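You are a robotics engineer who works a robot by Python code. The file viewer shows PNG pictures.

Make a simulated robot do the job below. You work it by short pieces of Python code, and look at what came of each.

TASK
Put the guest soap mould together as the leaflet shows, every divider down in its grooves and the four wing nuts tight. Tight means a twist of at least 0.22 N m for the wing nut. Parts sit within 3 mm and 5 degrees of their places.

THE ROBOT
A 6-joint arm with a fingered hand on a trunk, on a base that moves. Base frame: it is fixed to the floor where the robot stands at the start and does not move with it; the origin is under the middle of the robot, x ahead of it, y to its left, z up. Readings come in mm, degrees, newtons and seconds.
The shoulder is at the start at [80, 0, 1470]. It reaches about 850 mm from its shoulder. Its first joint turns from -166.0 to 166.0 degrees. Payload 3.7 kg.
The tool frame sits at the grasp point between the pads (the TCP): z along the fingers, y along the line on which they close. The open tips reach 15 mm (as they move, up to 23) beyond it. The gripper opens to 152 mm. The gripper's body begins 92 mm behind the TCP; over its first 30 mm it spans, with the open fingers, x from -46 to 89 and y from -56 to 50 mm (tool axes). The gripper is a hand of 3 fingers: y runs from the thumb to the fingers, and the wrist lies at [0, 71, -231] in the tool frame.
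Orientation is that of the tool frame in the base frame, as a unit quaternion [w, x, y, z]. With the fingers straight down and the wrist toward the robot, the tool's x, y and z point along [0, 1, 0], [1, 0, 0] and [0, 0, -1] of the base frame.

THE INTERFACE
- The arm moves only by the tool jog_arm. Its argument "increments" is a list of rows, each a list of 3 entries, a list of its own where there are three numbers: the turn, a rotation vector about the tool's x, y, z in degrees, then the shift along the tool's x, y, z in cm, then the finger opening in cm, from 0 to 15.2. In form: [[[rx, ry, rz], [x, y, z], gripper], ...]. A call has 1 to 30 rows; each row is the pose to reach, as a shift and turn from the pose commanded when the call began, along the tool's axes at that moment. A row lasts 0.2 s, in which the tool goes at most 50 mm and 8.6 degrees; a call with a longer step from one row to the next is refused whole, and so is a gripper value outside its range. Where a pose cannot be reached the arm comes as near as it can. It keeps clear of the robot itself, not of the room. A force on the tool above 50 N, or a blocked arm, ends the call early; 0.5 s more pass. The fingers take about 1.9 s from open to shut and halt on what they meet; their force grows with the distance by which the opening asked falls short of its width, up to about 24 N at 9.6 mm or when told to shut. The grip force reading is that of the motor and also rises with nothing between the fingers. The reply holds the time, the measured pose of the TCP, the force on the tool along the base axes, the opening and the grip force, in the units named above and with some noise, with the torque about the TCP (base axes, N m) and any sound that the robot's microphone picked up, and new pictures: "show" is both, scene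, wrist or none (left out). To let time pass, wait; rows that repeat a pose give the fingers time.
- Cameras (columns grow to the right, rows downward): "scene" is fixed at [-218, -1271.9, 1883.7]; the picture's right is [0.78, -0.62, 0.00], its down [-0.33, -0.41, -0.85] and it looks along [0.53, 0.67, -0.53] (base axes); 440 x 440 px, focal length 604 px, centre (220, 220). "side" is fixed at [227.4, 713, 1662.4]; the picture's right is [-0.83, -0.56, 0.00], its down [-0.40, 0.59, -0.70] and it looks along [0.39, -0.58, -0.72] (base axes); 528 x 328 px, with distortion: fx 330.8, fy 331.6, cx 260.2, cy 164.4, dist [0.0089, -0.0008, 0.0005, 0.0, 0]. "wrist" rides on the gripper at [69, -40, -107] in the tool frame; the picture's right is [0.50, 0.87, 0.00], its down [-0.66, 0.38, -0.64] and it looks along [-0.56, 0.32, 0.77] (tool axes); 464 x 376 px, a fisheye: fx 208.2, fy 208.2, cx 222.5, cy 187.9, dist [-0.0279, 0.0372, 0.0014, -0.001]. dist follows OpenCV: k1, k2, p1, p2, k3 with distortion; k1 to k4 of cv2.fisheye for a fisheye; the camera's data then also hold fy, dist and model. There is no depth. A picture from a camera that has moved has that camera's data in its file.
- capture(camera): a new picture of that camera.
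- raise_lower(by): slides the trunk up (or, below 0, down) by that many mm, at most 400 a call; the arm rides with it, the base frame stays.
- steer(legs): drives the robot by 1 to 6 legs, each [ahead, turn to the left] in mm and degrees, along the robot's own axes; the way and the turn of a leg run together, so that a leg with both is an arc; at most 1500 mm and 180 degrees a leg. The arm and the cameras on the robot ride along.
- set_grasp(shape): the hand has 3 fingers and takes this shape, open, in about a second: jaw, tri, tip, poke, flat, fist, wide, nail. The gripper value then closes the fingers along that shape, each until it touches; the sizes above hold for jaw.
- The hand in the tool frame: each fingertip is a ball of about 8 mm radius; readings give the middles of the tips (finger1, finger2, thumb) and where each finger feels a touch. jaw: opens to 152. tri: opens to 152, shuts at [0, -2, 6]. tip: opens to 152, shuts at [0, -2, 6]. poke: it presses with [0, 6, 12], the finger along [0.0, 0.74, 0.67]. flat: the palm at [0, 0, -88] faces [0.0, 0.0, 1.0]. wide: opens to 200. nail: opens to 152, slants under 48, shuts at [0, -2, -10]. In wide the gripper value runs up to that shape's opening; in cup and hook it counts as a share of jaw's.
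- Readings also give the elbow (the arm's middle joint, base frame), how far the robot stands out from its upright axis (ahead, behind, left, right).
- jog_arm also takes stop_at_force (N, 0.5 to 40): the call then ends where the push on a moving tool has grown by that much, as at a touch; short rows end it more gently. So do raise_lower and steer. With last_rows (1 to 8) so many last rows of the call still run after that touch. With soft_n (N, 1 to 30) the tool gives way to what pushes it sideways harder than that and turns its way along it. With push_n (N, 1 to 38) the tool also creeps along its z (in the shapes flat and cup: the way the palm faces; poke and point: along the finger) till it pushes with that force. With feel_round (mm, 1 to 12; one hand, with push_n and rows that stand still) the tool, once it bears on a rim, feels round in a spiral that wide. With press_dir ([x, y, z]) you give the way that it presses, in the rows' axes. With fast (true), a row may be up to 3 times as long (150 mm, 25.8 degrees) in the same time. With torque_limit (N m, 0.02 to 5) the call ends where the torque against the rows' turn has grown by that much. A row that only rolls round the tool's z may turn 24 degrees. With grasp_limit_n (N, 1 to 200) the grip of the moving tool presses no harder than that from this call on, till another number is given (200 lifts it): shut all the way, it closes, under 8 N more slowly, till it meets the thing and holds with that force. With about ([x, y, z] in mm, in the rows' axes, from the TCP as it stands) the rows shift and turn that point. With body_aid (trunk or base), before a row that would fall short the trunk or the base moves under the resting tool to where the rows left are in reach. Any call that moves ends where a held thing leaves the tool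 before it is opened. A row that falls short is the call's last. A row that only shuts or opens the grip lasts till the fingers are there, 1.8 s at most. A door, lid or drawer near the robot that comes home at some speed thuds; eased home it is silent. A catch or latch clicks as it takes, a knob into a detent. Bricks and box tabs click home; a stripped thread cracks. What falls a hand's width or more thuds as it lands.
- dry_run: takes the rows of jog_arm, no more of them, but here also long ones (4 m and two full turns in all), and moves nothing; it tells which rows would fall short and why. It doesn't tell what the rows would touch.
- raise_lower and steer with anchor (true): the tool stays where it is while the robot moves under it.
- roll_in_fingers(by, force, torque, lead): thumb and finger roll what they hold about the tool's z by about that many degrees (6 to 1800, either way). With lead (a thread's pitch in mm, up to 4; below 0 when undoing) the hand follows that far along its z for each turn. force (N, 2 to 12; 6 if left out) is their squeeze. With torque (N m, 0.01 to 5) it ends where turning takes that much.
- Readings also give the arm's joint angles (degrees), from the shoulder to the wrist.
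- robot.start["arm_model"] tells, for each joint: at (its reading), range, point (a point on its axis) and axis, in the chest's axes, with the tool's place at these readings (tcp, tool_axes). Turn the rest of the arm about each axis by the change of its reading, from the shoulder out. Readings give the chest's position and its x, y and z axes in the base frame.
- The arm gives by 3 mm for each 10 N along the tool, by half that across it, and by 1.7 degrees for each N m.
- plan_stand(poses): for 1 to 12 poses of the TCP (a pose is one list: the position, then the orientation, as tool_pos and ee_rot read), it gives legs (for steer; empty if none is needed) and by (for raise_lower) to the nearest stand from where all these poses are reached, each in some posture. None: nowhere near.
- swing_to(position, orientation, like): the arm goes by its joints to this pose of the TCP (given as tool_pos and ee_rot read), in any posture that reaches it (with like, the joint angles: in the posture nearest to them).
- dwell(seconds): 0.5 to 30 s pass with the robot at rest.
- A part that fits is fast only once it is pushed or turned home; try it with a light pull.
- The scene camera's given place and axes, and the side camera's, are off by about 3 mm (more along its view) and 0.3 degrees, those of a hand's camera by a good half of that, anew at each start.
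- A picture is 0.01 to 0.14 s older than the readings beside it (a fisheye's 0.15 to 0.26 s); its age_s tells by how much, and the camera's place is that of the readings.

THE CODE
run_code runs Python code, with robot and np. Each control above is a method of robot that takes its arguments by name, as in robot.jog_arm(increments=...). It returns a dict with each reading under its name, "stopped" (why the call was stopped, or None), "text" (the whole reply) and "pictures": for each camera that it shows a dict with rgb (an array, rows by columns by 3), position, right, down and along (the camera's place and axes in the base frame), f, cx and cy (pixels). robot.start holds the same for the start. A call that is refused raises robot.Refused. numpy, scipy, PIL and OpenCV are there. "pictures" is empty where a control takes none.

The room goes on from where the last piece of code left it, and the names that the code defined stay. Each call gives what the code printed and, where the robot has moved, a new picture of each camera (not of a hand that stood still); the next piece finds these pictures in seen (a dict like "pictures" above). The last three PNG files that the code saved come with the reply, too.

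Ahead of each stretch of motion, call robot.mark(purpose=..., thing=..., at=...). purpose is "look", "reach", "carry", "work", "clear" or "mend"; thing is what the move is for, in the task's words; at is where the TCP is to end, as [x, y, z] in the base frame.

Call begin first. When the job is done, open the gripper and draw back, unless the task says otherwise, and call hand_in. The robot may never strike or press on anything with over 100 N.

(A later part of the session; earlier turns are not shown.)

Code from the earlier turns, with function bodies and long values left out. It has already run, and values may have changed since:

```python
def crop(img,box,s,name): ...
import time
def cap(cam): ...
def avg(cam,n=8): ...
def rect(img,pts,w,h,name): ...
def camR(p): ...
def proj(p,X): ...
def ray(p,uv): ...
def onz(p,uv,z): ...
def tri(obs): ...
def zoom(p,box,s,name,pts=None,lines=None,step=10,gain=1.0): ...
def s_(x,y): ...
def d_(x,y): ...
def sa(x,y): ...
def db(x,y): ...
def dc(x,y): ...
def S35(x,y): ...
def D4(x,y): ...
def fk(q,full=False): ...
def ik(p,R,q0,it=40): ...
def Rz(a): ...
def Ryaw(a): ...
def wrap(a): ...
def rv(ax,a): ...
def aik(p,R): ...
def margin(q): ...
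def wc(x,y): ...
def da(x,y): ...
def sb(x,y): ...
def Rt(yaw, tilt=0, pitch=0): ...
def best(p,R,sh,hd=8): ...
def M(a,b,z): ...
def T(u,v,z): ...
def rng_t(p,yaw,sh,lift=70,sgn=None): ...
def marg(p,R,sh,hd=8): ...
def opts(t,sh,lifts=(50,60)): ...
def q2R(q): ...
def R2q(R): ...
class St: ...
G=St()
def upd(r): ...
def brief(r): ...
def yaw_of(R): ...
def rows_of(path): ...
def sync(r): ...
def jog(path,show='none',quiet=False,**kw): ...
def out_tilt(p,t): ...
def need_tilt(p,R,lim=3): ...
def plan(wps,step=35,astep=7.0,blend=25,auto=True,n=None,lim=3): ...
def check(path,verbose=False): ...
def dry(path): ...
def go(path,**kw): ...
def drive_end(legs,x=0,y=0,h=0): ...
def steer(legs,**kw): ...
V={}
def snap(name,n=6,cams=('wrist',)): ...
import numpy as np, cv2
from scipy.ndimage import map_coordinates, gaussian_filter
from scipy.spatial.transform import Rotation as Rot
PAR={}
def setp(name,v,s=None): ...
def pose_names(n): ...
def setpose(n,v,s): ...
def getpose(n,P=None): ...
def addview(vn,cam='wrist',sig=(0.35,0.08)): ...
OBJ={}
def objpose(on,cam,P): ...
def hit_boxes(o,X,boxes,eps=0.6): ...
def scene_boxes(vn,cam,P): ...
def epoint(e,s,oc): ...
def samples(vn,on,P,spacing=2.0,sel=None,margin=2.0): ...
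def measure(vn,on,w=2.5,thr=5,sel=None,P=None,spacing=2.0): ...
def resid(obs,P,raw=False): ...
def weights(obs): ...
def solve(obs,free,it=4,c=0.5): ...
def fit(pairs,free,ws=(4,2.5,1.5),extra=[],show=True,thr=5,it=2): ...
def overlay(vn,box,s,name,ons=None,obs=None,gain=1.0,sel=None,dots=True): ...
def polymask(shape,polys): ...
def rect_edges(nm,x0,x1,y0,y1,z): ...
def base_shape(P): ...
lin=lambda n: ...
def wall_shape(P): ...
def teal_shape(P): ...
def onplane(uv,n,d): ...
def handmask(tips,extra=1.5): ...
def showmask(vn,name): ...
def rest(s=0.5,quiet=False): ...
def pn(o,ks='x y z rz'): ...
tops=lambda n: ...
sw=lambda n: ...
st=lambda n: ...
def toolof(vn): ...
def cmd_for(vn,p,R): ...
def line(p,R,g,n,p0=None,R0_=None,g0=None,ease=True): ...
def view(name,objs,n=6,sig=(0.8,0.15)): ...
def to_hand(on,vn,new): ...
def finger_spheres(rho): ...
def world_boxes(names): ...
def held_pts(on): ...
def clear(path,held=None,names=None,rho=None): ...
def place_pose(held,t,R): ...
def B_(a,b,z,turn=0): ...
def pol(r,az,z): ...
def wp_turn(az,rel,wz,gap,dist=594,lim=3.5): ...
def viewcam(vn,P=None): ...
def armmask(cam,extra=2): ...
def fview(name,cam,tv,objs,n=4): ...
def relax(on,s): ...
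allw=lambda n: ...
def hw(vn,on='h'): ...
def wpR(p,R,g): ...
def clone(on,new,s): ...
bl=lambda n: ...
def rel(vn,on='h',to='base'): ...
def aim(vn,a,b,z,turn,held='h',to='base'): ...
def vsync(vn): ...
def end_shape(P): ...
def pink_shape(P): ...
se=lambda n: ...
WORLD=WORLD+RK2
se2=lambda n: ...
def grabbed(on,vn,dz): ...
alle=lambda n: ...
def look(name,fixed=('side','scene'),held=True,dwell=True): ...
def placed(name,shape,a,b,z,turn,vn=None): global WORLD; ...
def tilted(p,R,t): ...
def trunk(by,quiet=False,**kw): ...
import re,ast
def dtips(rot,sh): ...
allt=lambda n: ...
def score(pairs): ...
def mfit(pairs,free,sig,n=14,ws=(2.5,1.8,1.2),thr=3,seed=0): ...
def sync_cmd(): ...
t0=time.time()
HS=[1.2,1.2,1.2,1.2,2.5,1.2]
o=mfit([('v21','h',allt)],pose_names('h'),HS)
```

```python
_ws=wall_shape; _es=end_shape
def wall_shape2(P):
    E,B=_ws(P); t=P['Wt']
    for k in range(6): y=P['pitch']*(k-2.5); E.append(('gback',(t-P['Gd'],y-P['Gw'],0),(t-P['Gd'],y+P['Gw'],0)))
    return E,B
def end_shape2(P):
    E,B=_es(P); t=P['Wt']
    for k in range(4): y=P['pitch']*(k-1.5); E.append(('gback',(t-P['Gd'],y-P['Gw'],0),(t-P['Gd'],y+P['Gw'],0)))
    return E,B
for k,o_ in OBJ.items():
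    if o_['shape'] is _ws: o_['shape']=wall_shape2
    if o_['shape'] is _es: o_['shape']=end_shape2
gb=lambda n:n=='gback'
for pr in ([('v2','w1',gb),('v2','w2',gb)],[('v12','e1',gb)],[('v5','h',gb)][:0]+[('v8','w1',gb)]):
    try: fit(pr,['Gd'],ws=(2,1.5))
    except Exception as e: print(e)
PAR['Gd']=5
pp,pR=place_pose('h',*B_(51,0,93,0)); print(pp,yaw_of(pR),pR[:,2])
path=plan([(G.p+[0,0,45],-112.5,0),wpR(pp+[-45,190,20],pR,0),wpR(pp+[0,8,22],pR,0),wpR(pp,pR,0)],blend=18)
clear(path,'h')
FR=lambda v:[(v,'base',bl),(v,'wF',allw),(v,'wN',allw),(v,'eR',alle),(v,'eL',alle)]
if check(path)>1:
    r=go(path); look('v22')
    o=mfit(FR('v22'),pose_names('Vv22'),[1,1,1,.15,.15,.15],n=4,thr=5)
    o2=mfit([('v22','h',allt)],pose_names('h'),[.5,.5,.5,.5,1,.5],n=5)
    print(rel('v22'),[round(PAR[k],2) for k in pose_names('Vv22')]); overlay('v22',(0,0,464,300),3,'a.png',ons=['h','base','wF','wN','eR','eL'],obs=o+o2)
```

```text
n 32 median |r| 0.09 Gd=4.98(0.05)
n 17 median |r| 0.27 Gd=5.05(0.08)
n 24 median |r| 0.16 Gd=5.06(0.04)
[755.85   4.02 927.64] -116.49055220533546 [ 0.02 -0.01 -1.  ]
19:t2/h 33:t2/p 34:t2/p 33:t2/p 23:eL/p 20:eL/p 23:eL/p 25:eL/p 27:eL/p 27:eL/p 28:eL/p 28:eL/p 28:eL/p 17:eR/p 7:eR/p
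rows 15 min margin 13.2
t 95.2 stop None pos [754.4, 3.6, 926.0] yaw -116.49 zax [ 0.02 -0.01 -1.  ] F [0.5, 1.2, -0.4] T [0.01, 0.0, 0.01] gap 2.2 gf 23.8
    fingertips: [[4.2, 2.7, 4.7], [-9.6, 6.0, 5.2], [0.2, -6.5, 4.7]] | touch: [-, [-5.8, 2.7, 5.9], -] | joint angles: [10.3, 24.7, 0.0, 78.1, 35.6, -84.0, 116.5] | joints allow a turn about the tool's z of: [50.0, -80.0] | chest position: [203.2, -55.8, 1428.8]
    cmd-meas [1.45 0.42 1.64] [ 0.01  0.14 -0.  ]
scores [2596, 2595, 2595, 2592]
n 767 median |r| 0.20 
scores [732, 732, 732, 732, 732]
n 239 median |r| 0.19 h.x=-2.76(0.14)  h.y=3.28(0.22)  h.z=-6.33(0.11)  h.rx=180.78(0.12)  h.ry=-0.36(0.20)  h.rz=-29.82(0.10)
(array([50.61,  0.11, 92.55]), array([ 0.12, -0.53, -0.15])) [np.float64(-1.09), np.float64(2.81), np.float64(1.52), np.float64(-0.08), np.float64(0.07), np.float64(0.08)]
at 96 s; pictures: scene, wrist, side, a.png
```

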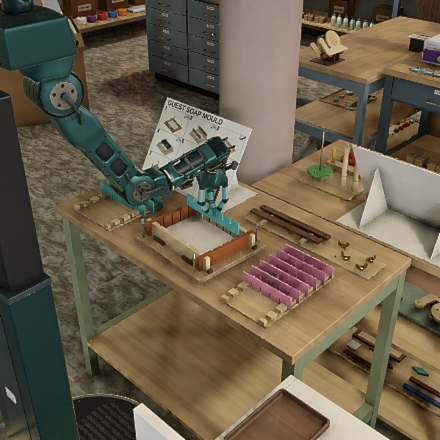

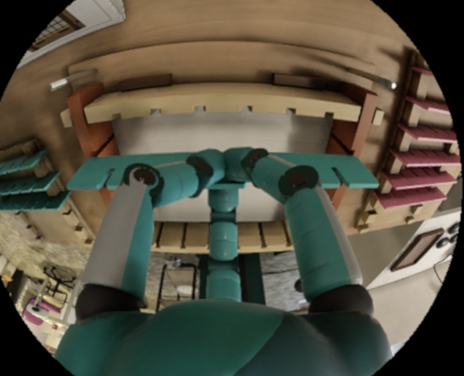

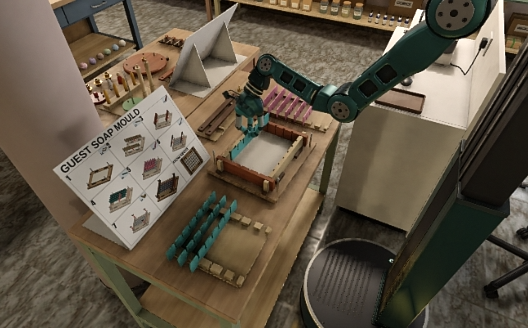

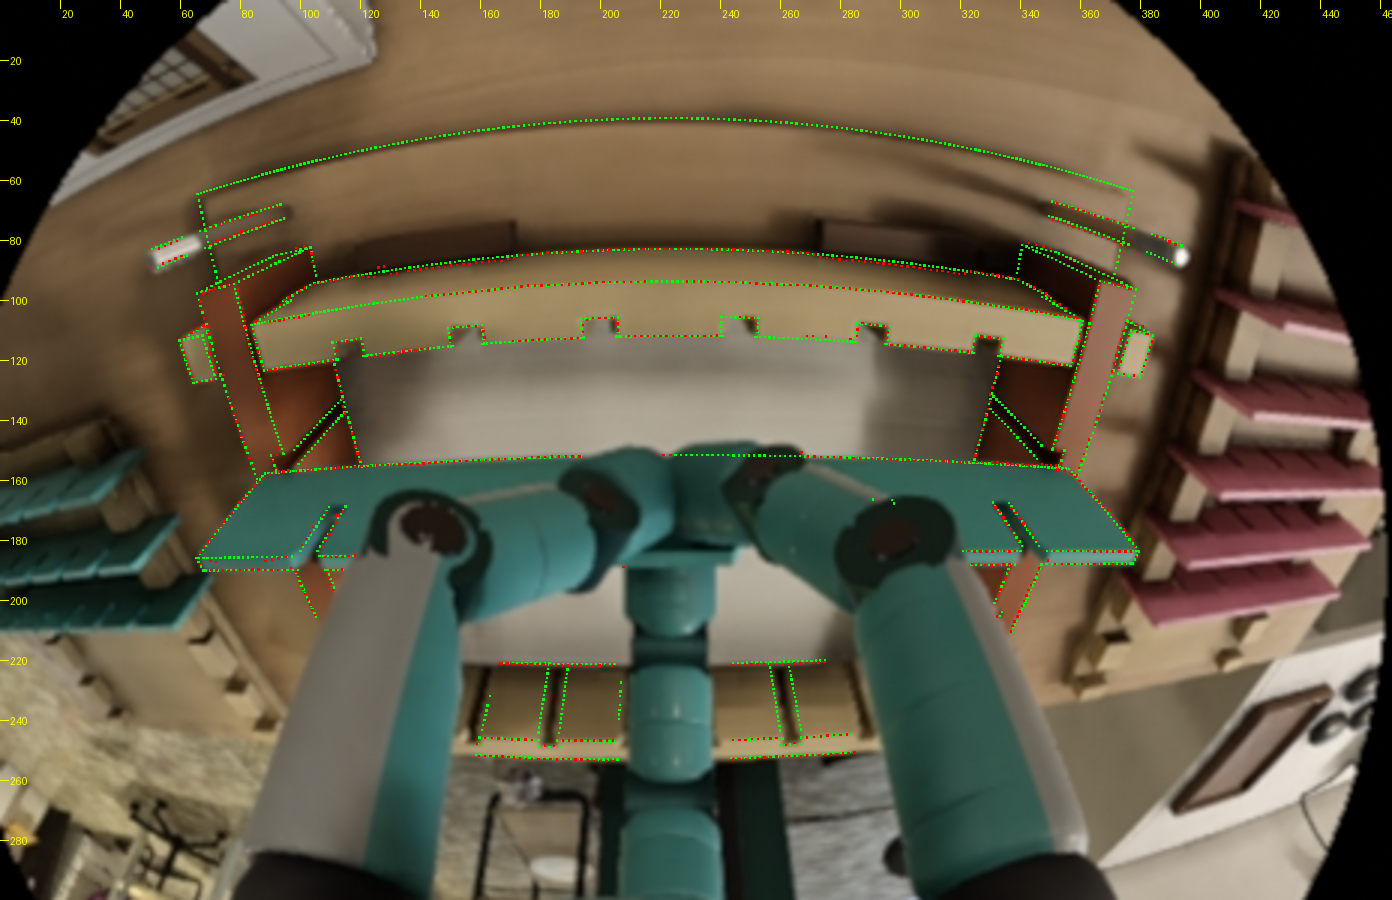

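```python
WF=lambda: pn('eR','x y rz')+pn('eL','x y rz')+pn('wF','x y')+pn('wN','x y')
o=fit(FR('v22')+[('v22','h',allt)],pose_names('Vv22')+pose_names('h')+WF(),ws=(1.5,1.2),thr=4)
print(rel('v22'))
bc=0.5*(PAR['eR.y']+PAR['eL.y']); ac=0.5*(PAR['eR.x']+PAR['eL.x']); print(ac,bc)
def lower(vn,a,b,turn,z0,z1,force=3,gap=0):
    p1,R1=aim(vn,a,b,z0,turn); p2,R2=aim(vn,a,b,z1,turn)
    print('correction',(p1-G.p).round(2),Rot.from_matrix(R1@G.R.T).as_rotvec(degrees=True).round(2))
    n=max(2,int(np.ceil((z0-z1)/5)))
    path=line(p1,R1,gap,1)+line(p2,R2,gap,n,p0=p1,R0_=R1,ease=False); assert check(path)>0
    z=G.last['tool_pos'][2]; r=jog(path,stop_at_force=force); print('went down',z-r['tool_pos'][2]); return r
r=lower('v22',51+ac,bc,0,90,41)
```

```text
n 1049 median |r| 0.20 h.x=-2.76(0.14)  h.y=3.28(0.22)  h.z=-6.33(0.11)  h.rx=180.78(0.12)  h.ry=-0.37(0.20)  h.rz=-29.82(0.10)  eR.x=0.90(0.12)  eR.y=-124.30(0.21)  eR.rz=90.03(0.14)  eL.x=0.33(0.13)  eL.y=124.19(0.24)  eL.rz=-90.13(0.15)  wF.x=90.37(0.07)  wF.y=-0.22(0.14)  wN.x=-89.63(0.24)  wN.y=0.20(0.40)
(array([50.76, -0.35, 92.47]), array([ 0.2 , -0.55, -0.19]))
0.6165849207648757 -0.0561940343290388
correction [ 0.77  0.33 -2.51] [-0.23  0.53  0.19]
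rows 11 min margin 31.1
t 98.7 stop stopped in row 11: the force on the tool changed by as much as was asked; the commanded pose now lies on the row's line, as far along as the tool got pos [757.0, 5.5, 879.7] yaw -116.49 zax [ 0.01 -0.01 -1.  ] F [-1.0, -0.2, 0.7] T [0.0, -0.02, 0.01] gap 2.2 gf 24.2
    fingertips: [[4.2, 2.7, 4.7], [-9.6, 6.0, 5.2], [0.2, -6.5, 4.7]] | touch: [-, [-5.9, 2.6, 6.4], -] | joint angles: [10.1, 25.6, 0.0, 66.3, 36.5, -75.6, 110.6] | joints allow a turn about the tool's z of: [50.0, -60.0] | chest position: [203.1, -56.0, 1428.8] | stopped in row 11: the force on the tool changed by as much as was asked; the commanded pose now lies on the row's line, as far along as the tool got
    cmd-meas [0. 0. 0.] [0. 0. 0.]
went down 46.299999999999955
at 99 s; pictures: scene, wrist, side
```

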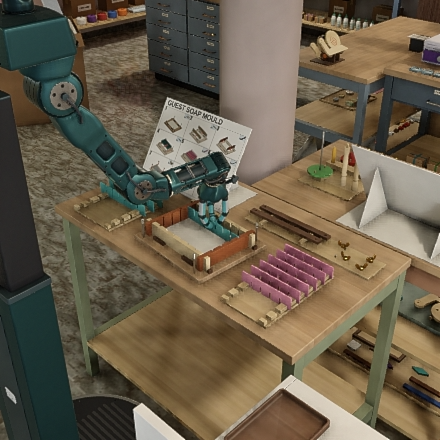

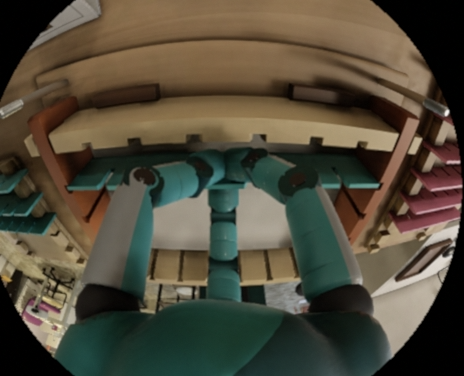

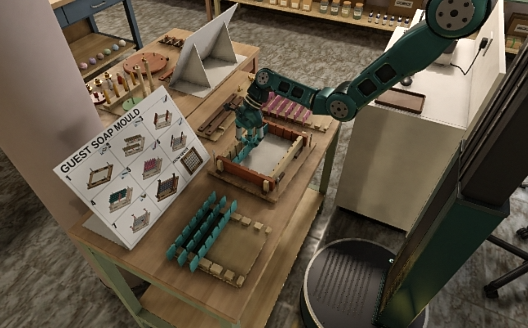

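```python
look('v23',fixed=('side','scene'))
o=mfit(FR('v23'),pose_names('Vv23'),[1,1,1,.15,.15,.15],n=4,thr=5)
o2=mfit([('v23','h',allt)],pose_names('h'),[.5,.5,.5,.5,1,.5],n=5)
print(rel('v23'),G.last['text'].split('mean force')[1][:26])
overlay('v23',(20,80,240,260),6,'a.png',ons=['h','eL','wF'],gain=1.5); zoom(V['v23'],(20,110,160,240),9,'b.png',gain=1.5); zoom(V['v23'],(300,110,430,240),9,'c.png',gain=1.5)
```

```text
scores [3617, 3617, 3616, 1671]
n 1007 median |r| 0.22 
scores [482, 457, 457, 450, 381]
n 183 median |r| 0.25 h.x=-1.86(0.28)  h.y=2.80(0.36)  h.z=-7.74(0.17)  h.rx=180.02(0.26)  h.ry=-0.23(0.26)  h.rz=-30.50(0.22)
(array([52.77,  0.49, 45.8 ]), array([-0.51,  0.05,  0.47])) : [-0.48, -0.27, 0.68]
ft_
at 99 s; pictures: scene, wrist, side, a.png, b.png, c.png
```

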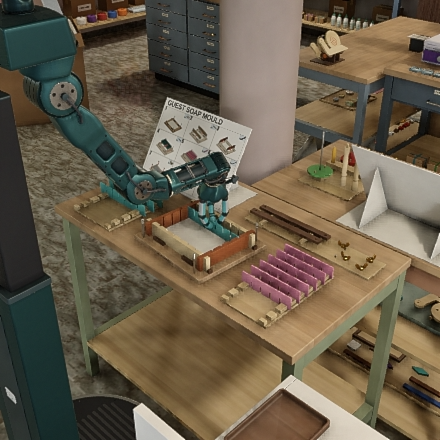

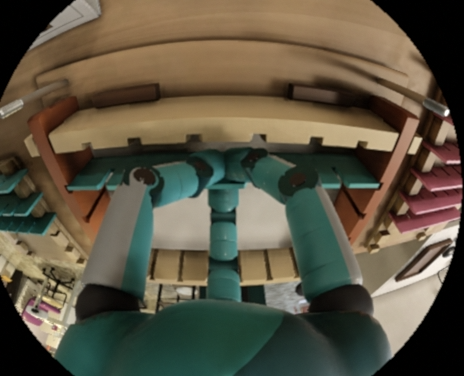

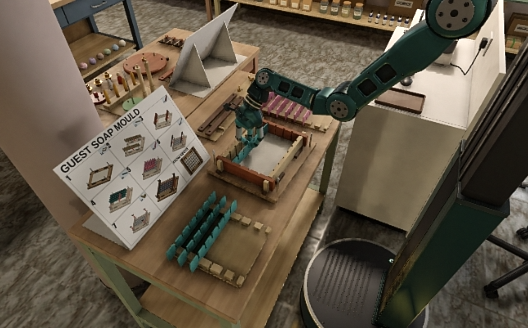

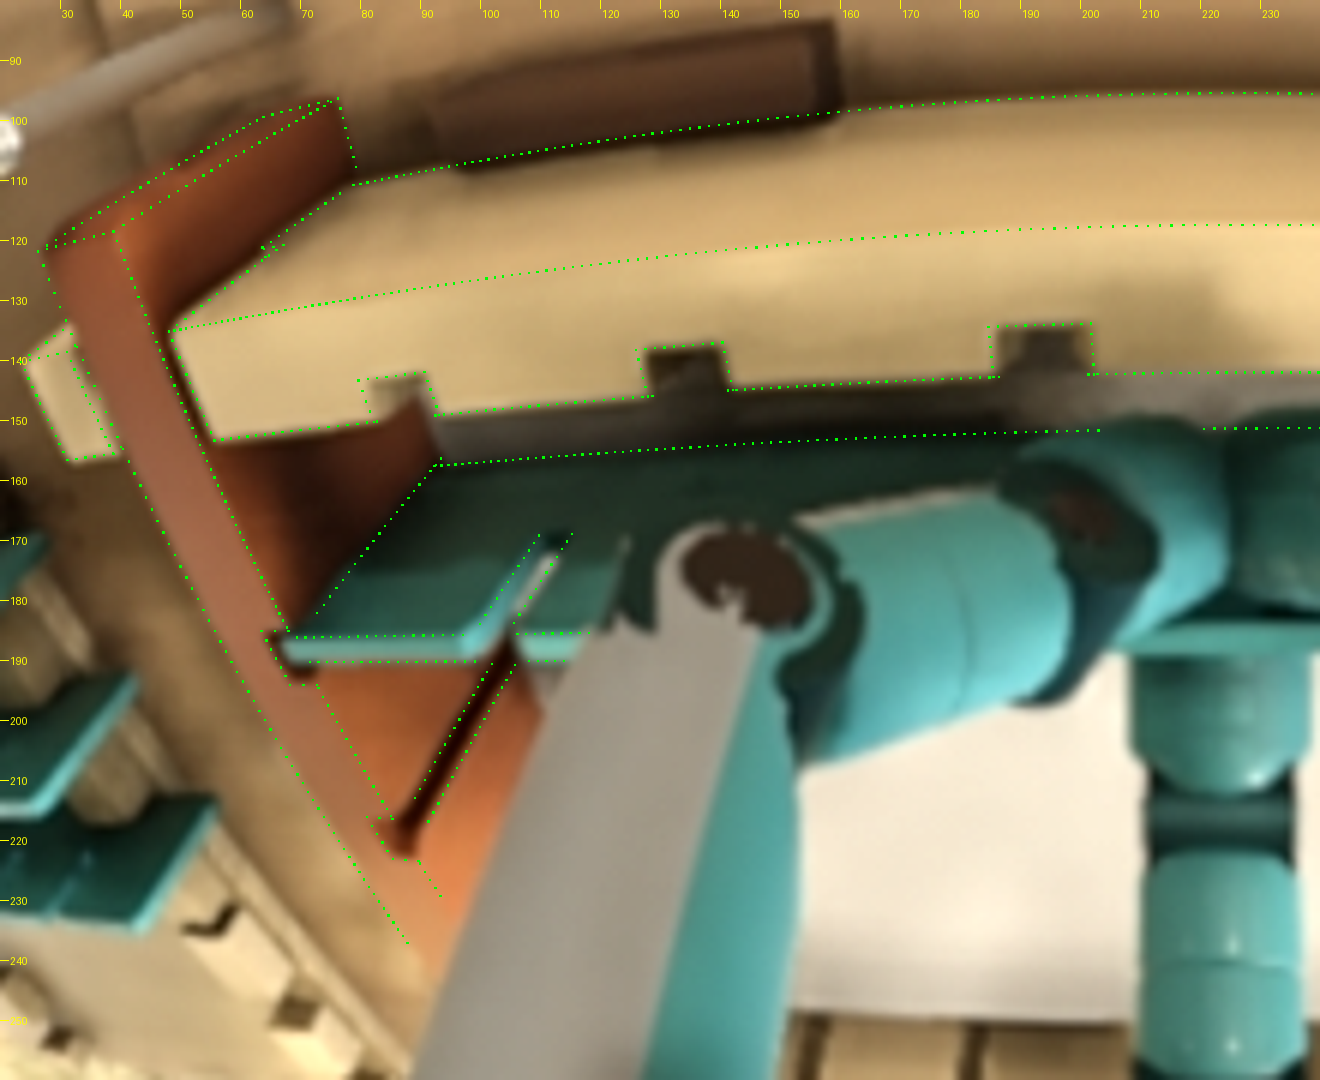

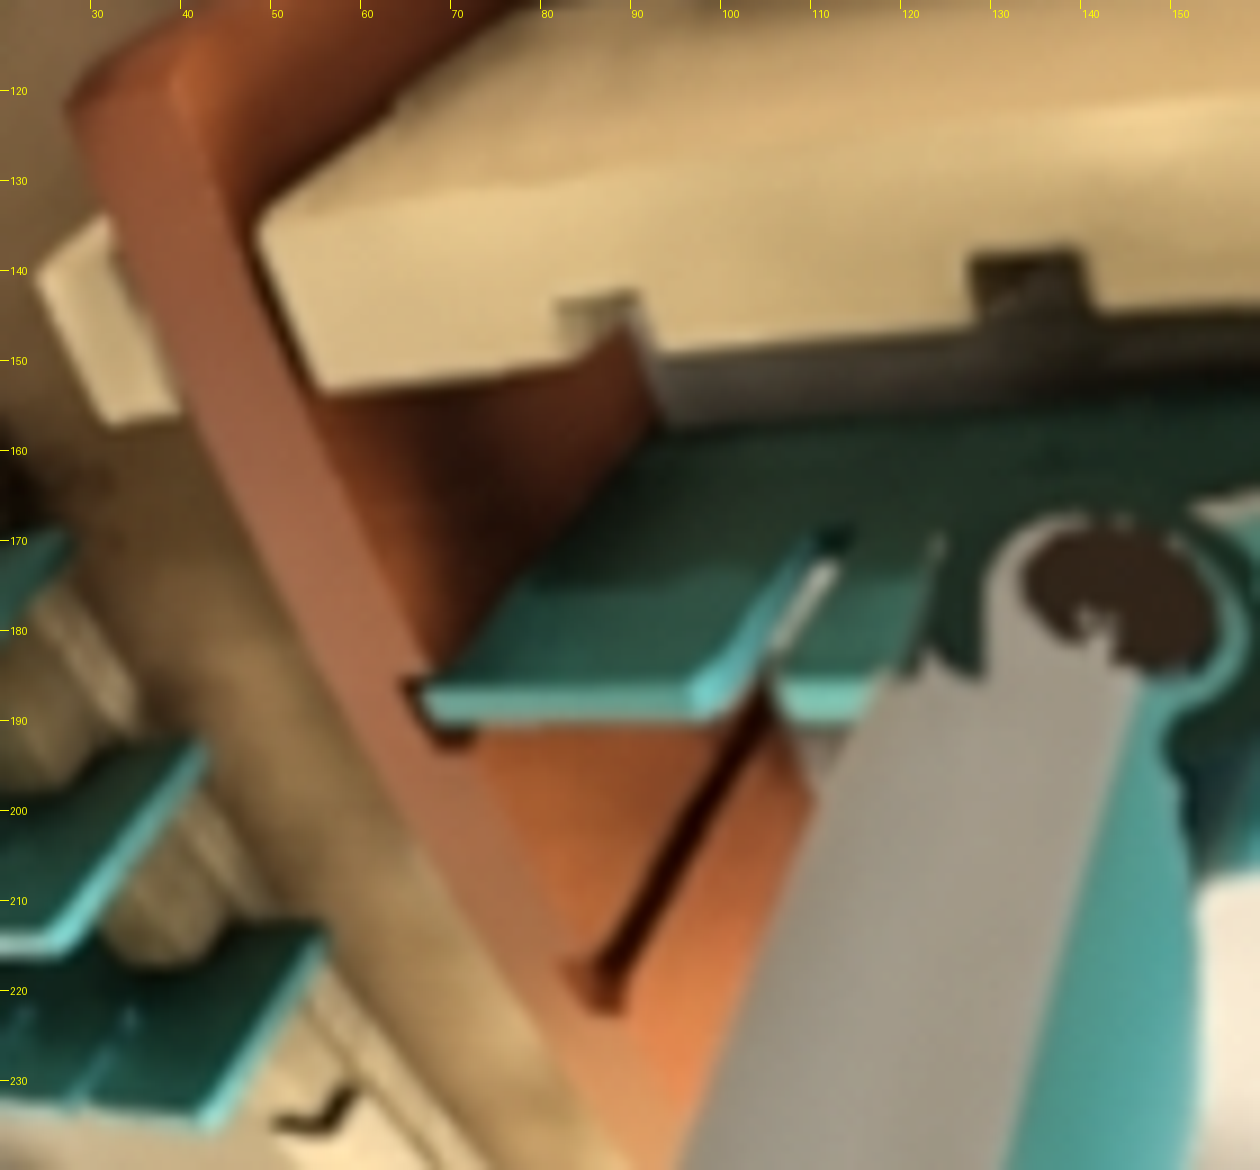

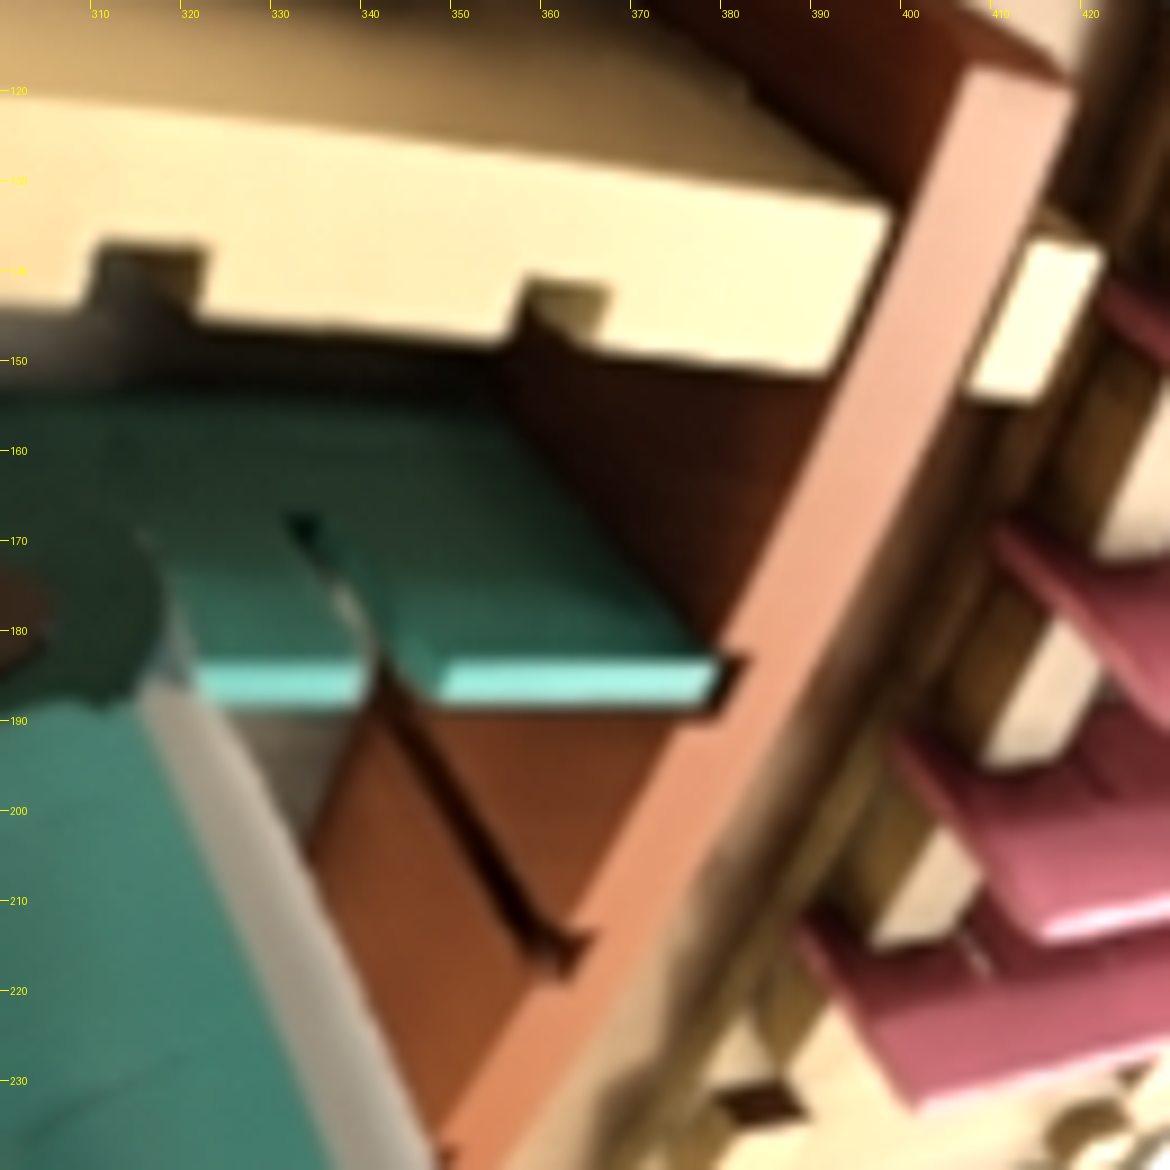

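```python
clone('h','h23',[1]*6)
for k in('v23','v23i','v23c'): V[k]['objs']=WORLD+['h23']
placed('T1',teal_shape,51.5,0,43.6,0)
def rel_target(vn,on,sel=allt,n=10):
    """pose of a part that stands in its rack, seen from the hand"""
    to_hand(on,vn,'g'); V[vn]['objs']=[k for k in V[vn]['objs'] if k not in(on,'g')]+['g']
    v=[PAR[k] for k in pose_names('g')]; setpose('g',v,[2,2,2,0.4,2,0.5])
    o=mfit([(vn,'g',sel)],pose_names('g'),[1.2,1.2,1.2,.3,1,.3],n=n)
    t,R=getpose('g'); return t,R,o
def reach_teal(on,vn,gap_rel=2.4,rise=48):
    robot.mark(purpose='clear',thing='teal divider',at=list(G.p+[0,0,40]))
    r=jog([(G.p,G.R,gap_rel)],quiet=True); sync_cmd()
    t,R=getpose(on); n=Rz(7.7)[:,0]; tp=t+6.5*n+[0,0,-2.5]
    robot.mark(purpose='reach',thing='next teal divider',at=list(tp))
    path=plan([(G.p+[0,0,rise],-116,gap_rel),(tp+[2,-14,52],-112.3,2.8),(tp+[0,0,28],-112.3,2.8),(tp,-112.3,2.8)],blend=18)
    clear(path); assert check(path)>1
    r=go(path[:-2],quiet=True); assert not r['stopped']
    r=jog(path[-2:],stop_at_force=4); look(vn,fixed=(),held=False)
    t,R,o=rel_target(vn,on); print('part in tool: n %.2f along %.2f z %.2f'%(t@U2,t@[0.5,0.866,0],t[2]),hw(vn,'g'))
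    overlay(vn,(20,60,430,240),3.3,'a.png',ons=['g'],gain=1.5,obs=o); return t,R
U2=np.array([-0.866,0.5,0])
tg,Rg=reach_teal('t2','v24')
```

```text
3:T1/h 10:T1/h 27:T1/h 26:T1/h 23:eL/h 22:eL/h 22:eL/h 34:eL/h 37:t3/h 36:t2/h 36:t2/h 36:t2/h 21:t2/h 5:t2/h 4:t2/h
rows 15 min margin 19.4
t 105.5 stop None pos [637.9, 354.6, 867.8] yaw -112.49 zax [-0. -0. -1.] F [-0.6, -1.3, -1.1] T [-0.02, 0.0, 0.02] gap 27.7 gf 0.0
    fingertips: [[18.5, 10.2, 5.7], [-18.4, 12.2, 6.6], [-0.2, -22.2, 7.0]] | joint angles: [-36.9, 32.2, 0.0, 52.3, 18.6, -48.3, 150.2] | joints allow a turn about the tool's z of: [10.0, -40.0] | chest position: [202.7, -56.4, 1427.8]
    cmd-meas [ 0.2  -0.3  -1.22] [ 0.11 -0.02  0.19]
scores [573, 570, 570, 570, 570, 570, 570, 570, 570, 307]
n 163 median |r| 0.24 g.x=-6.95(0.11)  g.y=4.55(0.08)  g.z=-1.57(0.14)  g.rx=-179.94(0.07)  g.ry=0.95(0.24)  g.rz=-30.37(0.05)
part in tool: n 8.29 along 0.46 z -1.57 (array([630.77, 353.02, 868.58]), array([-0.03, -0.87,  7.76]))
at 106 s; pictures: scene, wrist, side, a.png
```

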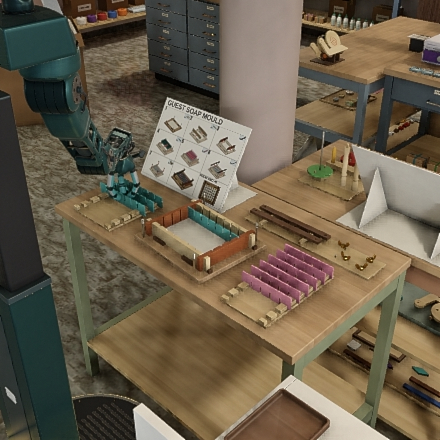

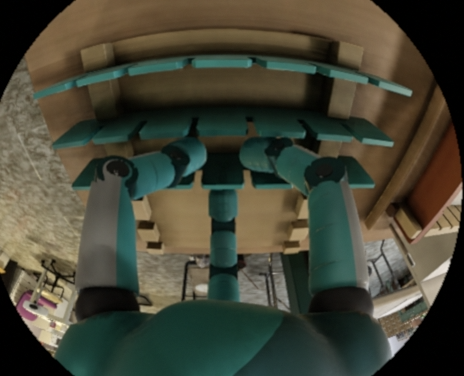

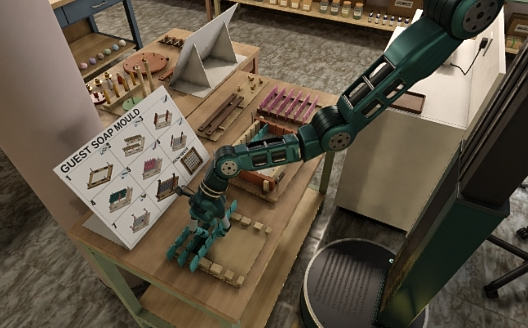

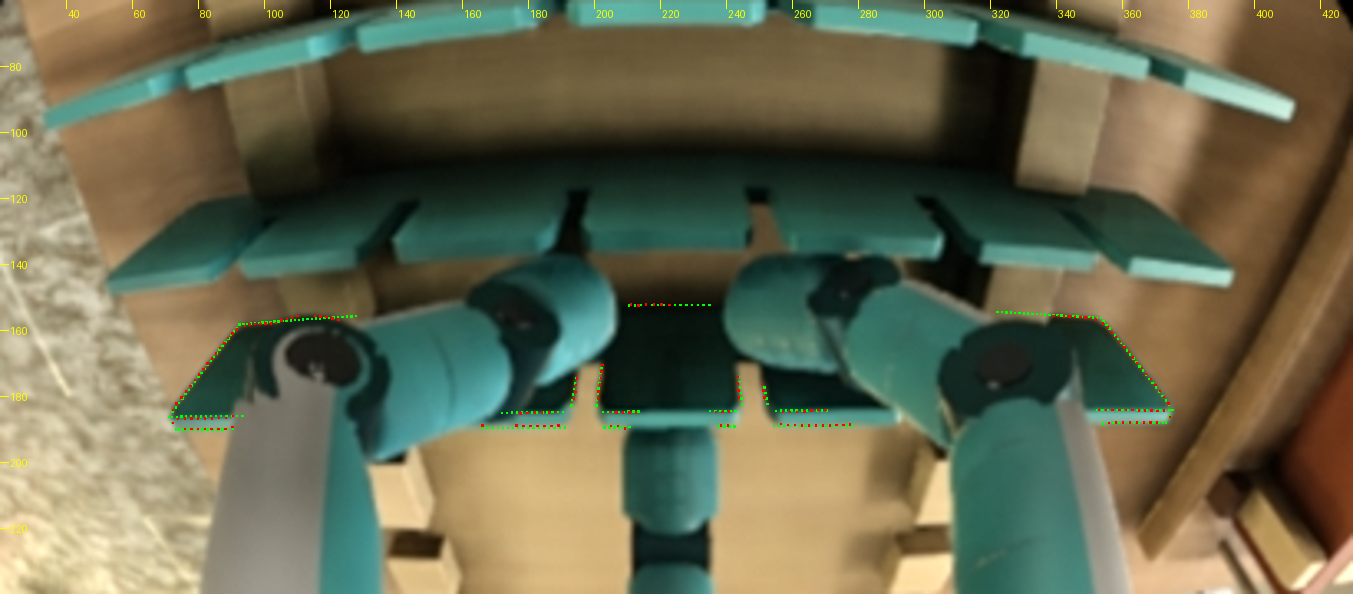

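```python
def take(on,tg,vn,thing,at,nn=6.5,zz=-4.5,U=None,after=2.2,lift=20,init=None):
    U=U2 if U is None else U; A_=np.array([-U[1],U[0],0])
    d=(tg@U-nn)*U+(tg@A_)*A_+np.array([0,0,tg[2]-zz]); print('shift',d.round(2)); assert np.linalg.norm(d)<7
    pa=G.p+G.R@d; pb=pa+G.R@U*after
    r=jog([(pa,G.R,G.gap-0.5),(pa,G.R,0),(pb,G.R,0),(pb,G.R,0)])
    robot.mark(purpose='carry',thing=thing,at=list(at))
    r=jog(line(G.p+[0,0,lift],G.R,0,3),stop_at_force=6); assert not r['stopped']
    WORLD.remove(on); look(vn,fixed=(),dwell=False)
    v=[PAR[k] for k in pose_names('g')]; v[:3]=4.2*U+[0,0,zz]; setpose('h',v,[3,3,3,4,4,4]); OBJ['h']=dict(shape=OBJ[on]['shape'],frame='tool')
    o=mfit([(vn,'h',allt)],pose_names('h'),HS,n=14)
    overlay(vn,(20,90,430,230),3.3,'b.png',ons=['h'],gain=1.5,obs=o); return o
def hover_fit(vn,extra=[]):
    look(vn,fixed=())
    o=mfit(FR(vn)+extra,pose_names('V'+vn),[1.2,1.2,1.2,.15,.15,.15],n=5,thr=5)
    o2=mfit([(vn,'h',allt)],pose_names('h'),[.5,.5,.5,.5,1,.5],n=5)
    print(rel(vn),[round(float(PAR[k]),2) for k in pose_names('V'+vn)]); overlay(vn,(0,30,464,280),3,'a.png',ons=[k for k in V[vn]['objs'] if k in('h','base','wF','wN','eR','eL') or k[0] in 'TP'],obs=o+o2)
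def carry_teal(a,vn):
    pp,pR=place_pose('h',*B_(a,0,93,0)); mid=0.55*G.p+0.45*pp; mid[2]=pp[2]+20
    path=plan([(G.p+[0,0,45],-112.5,0),wpR(mid,pR,0),wpR(pp+[0,8,22],pR,0),wpR(pp,pR,0)],blend=18)
    clear(path,'h'); assert check(path)>1
    r=go(path); assert not r['stopped']; hover_fit(vn)
take('t2',tg,'v25','second teal divider',[722,1,879])
carry_teal(17.5,'v26')
```

```text
shift [-1.32  1.3   2.93]
t 108.0 stop None pos [633.8, 352.9, 863.8] yaw -112.49 zax [ 0. -0. -1.] F [-1.0, 0.4, 0.0] T [-0.03, 0.0, -0.02] gap 3.6 gf 24.1
    fingertips: [[6.4, 3.7, 4.7], [-9.7, 6.7, 5.4], [0.2, -6.0, 4.7]] | touch: [[2.2, 2.2, 4.7], [-5.2, 3.0, 6.4], [-0.6, -2.4, 4.9]] | joint angles: [-37.2, 31.4, 0.0, 53.1, 18.4, -48.2, 150.4] | joints allow a turn about the tool's z of: [10.0, -40.0] | chest position: [202.8, -56.4, 1427.8]
    cmd-meas [ 0.41  0.41 -0.16] [0.25 0.07 0.19]
t 109.2 stop None pos [633.9, 352.4, 883.4] yaw -112.15 zax [-0. -0. -1.] F [0.3, -0.2, 0.3] T [0.02, 0.06, -0.02] gap 3.6 gf 24.3
    fingertips: [[6.4, 3.7, 4.7], [-9.7, 6.7, 5.4], [0.2, -6.0, 4.7]] | touch: [-, [-5.3, 2.9, 5.8], [-1.0, -3.6, 3.5]] | joint angles: [-37.1, 30.4, 0.0, 58.9, 17.7, -52.8, 151.6] | joints allow a turn about the tool's z of: [10.0, -50.0] | chest position: [202.8, -56.3, 1427.8]
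    cmd-meas [0.31 0.91 0.24] [ 0.11 -0.02 -0.15]
scores [782, 782, 618, 594, 586, 549, 539, 526, 501, 481, 436, 354, 348, 336]
n 246 median |r| 0.19 h.x=-4.44(0.15)  h.y=1.88(0.22)  h.z=-6.13(0.12)  h.rx=-179.23(0.12)  h.ry=2.45(0.21)  h.rz=-30.00(0.10)
20:t3/h 34:t3/h 42:t3/p 34:eL/p 20:eL/p 21:eL/p 25:eL/p 27:eL/p 27:eL/p 28:eL/p 28:eL/p 28:eL/p 18:eL/p 7:eR/p
rows 14 min margin 17.0
t 112.5 stop None pos [724.2, -0.9, 927.4] yaw -116.60 zax [-0.04 -0.02 -1.  ] F [0.2, -0.5, -0.5] T [0.02, 0.01, -0.01] gap 3.6 gf 24.2
    fingertips: [[5.2, 2.6, 5.2], [-9.7, 6.7, 5.4], [0.2, -6.0, 4.7]] | touch: [-, [-5.0, 2.2, 5.5], -] | joint angles: [10.4, 21.7, 0.0, 84.0, 34.6, -89.2, 120.0] | joints allow a turn about the tool's z of: [50.0, -50.0] | chest position: [202.8, -56.4, 1427.8]
    cmd-meas [-1.5   1.32 -0.07] [ 0.15 -0.09  0.15]
scores [3558, 3558, 3558, 3558, 3426]
n 884 median |r| 0.19 
scores [776, 776, 776, 776, 776]
n 253 median |r| 0.19 h.x=-3.94(0.13)  h.y=2.42(0.21)  h.z=-6.21(0.11)  h.rx=-179.20(0.12)  h.ry=2.75(0.22)  h.rz=-29.57(0.10)
(array([18.65, -0.16, 93.96]), array([-0.25, -0.16, -0.55])) [0.41, 0.38, 0.38, 0.03, 0.02, 0.09]
at 113 s; pictures: scene, wrist, side, b.png, a.png
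```

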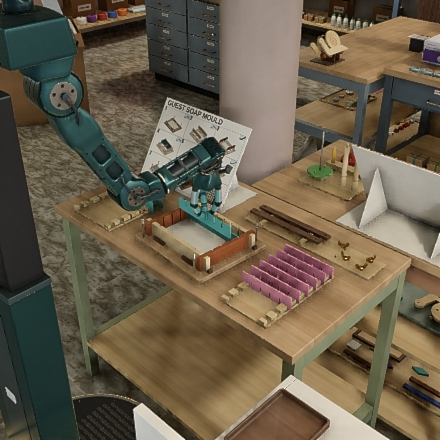

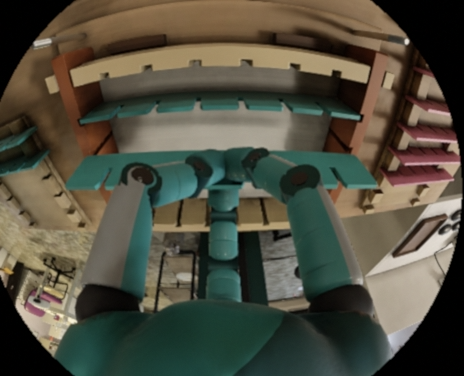

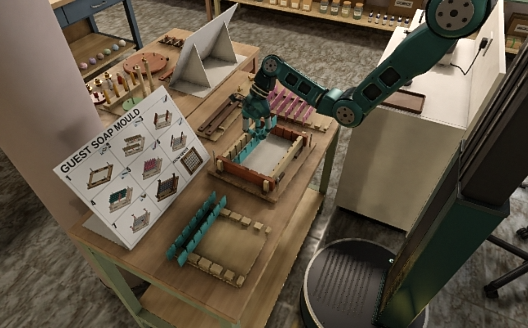

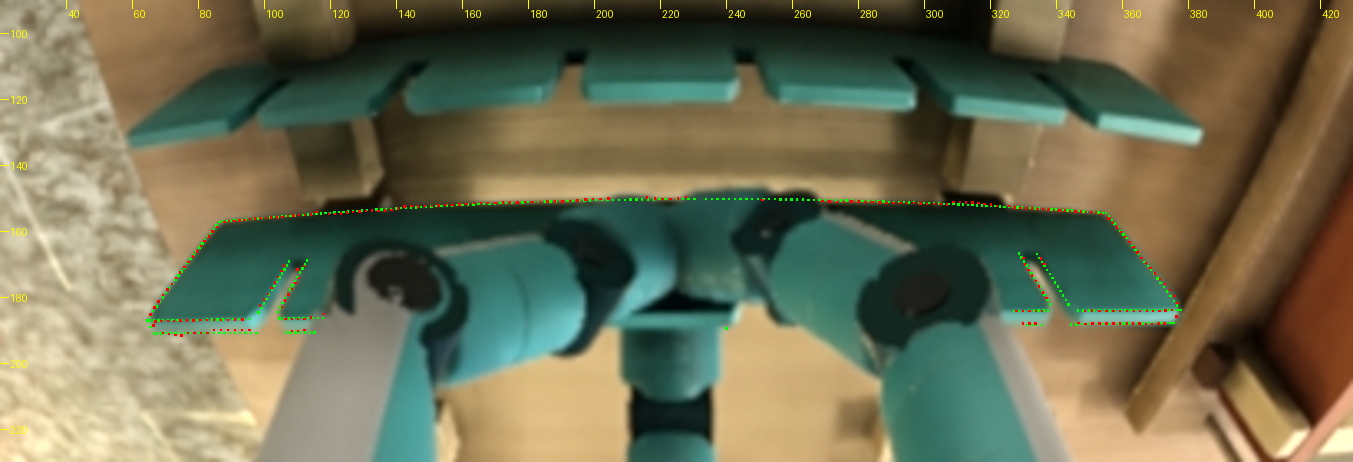

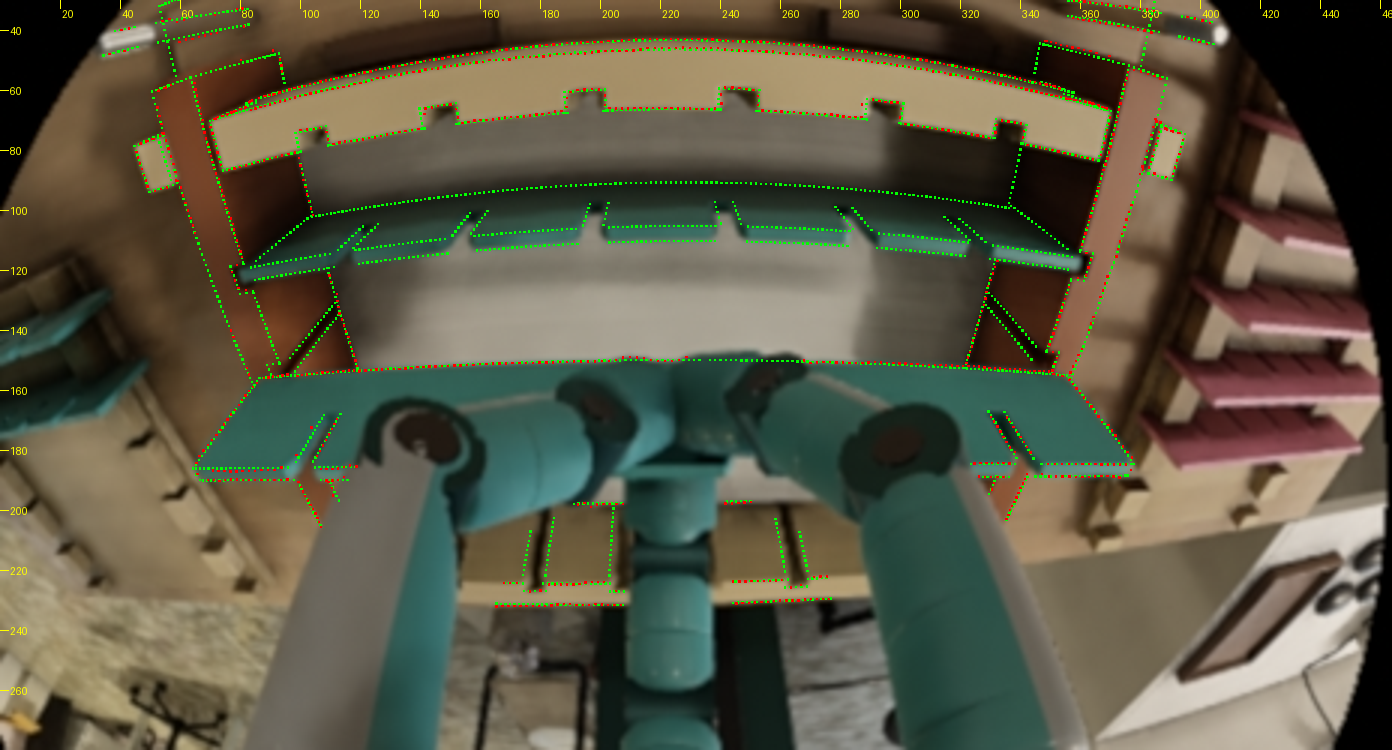

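```python
fit([('v26','T1',st)],pose_names('T1'),ws=(2,1.2))
r=lower('v26',17.4,0.0,0,90,41)
```

```text
n 207 median |r| 0.22 T1.x=51.55(0.13)  T1.y=0.72(0.12)  T1.z=43.59(0.34)  T1.rx=0.04(0.16)  T1.ry=-0.73(0.62)  T1.rz=0.01(0.06)
correction [-1.28  0.15 -3.97] [0.24 0.17 0.55]
rows 11 min margin 26.0
t 115.9 stop stopped in row 11: the force on the tool changed by as much as was asked; the commanded pose now lies on the row's line, as far along as the tool got pos [721.3, -0.6, 878.5] yaw -115.90 zax [-0.05 -0.01 -1.  ] F [0.5, 0.4, 0.3] T [-0.02, 0.03, 0.0] gap 3.7 gf 24.0
    fingertips: [[5.2, 2.6, 5.2], [-9.7, 6.7, 5.4], [0.2, -6.0, 4.7]] | touch: [-, [-6.1, 3.0, 6.2], -] | joint angles: [10.8, 21.0, 0.0, 74.1, 35.9, -81.4, 113.2] | joints allow a turn about the tool's z of: [50.0, -90.0] | chest position: [203.0, -56.6, 1427.8] | stopped in row 11: the force on the tool changed by as much as was asked; the commanded pose now lies on the row's line, as far along as the tool got
    cmd-meas [0. 0. 0.] [0. 0. 0.]
went down 48.89999999999998
at 116 s; pictures: scene, wrist, side
```

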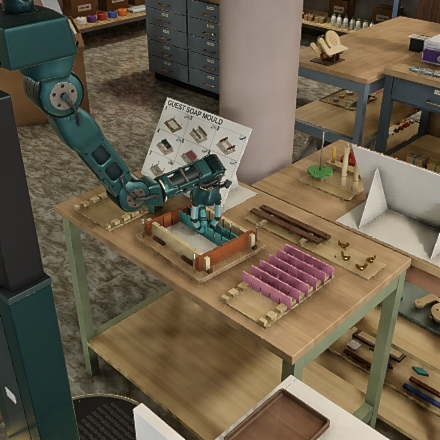

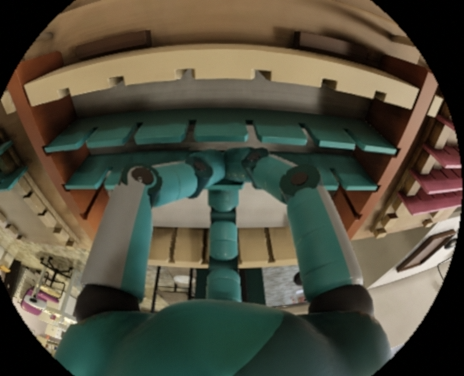

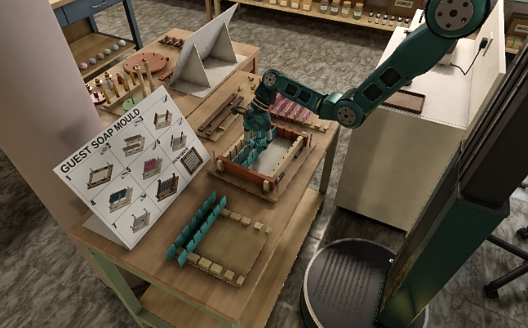

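```python
placed('T2',teal_shape,17.5,0,43.6,0)
robot.mark(purpose='clear',thing='teal divider',at=list(G.p+[0,0,40]))
r=jog([(G.p,G.R,2.4)],quiet=True); sync_cmd()
t,R=getpose('t3'); n=Rz(7.7)[:,0]; tp=t+5.5*n+[0,0,-3]
robot.mark(purpose='reach',thing='third teal divider',at=list(tp))
path=plan([(G.p+[0,0,48],-116,2.4),(tp+[2,-24,56],-112.3,2.8),(tp+[0,0,48],-112.3,2.8)],blend=18)
clear(path); assert check(path)>1
r=go(path,quiet=True); r=trunk(-26,quiet=True); r=trunk(-22,stop_at_force=4)
look('v27',fixed=(),held=False); print(sync_cmd())
tg,Rg,o=rel_target('v27','t3'); print('part in tool: n %.2f along %.2f z %.2f'%(tg@U2,tg@[0.5,0.866,0],tg[2]),hw('v27','g'))
overlay('v27',(20,60,430,240),3.3,'a.png',ons=['g'],gain=1.5,obs=o)
```

```text
2:T2/h 8:T2/h 27:T2/h 27:T2/h 24:eL/h 23:eL/h 23:eL/h 33:eL/h 41:t3/h 41:t3/h 40:t3/h 40:t3/h 36:t3/h 33:t3/h
rows 14 min margin 23.3
t 123.2 stop None pos [674.2, 357.4, 866.2] yaw -112.15 zax [-0. -0. -1.] F [-0.4, 0.4, 1.0] T [-0.02, 0.01, 0.0] gap 26.2 gf 0.1
    fingertips: [[19.2, 10.9, 7.2], [-18.6, 10.3, 7.1], [0.8, -21.8, 5.7]] | joint angles: [-34.2, 37.5, 0.0, 52.4, 19.5, -54.4, 148.6] | chest position: [203.8, -56.2, 1382.2]
(array([-1.34, -1.1 ,  1.12]), array([-0.01,  0.01,  0.  ]))
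scores [522, 522, 522, 522, 522, 522, 522, 522, 522, 326]
n 160 median |r| 0.18 g.x=-6.08(0.11)  g.y=1.88(0.09)  g.z=-2.43(0.15)  g.rx=-179.96(0.07)  g.ry=0.62(0.24)  g.rz=-30.06(0.05)
part in tool: n 6.20 along -1.41 z -2.43 (array([669.22, 358.19, 868.47]), array([-0.04, -0.46,  7.88]))
at 124 s; pictures: scene, wrist, side, a.png
```

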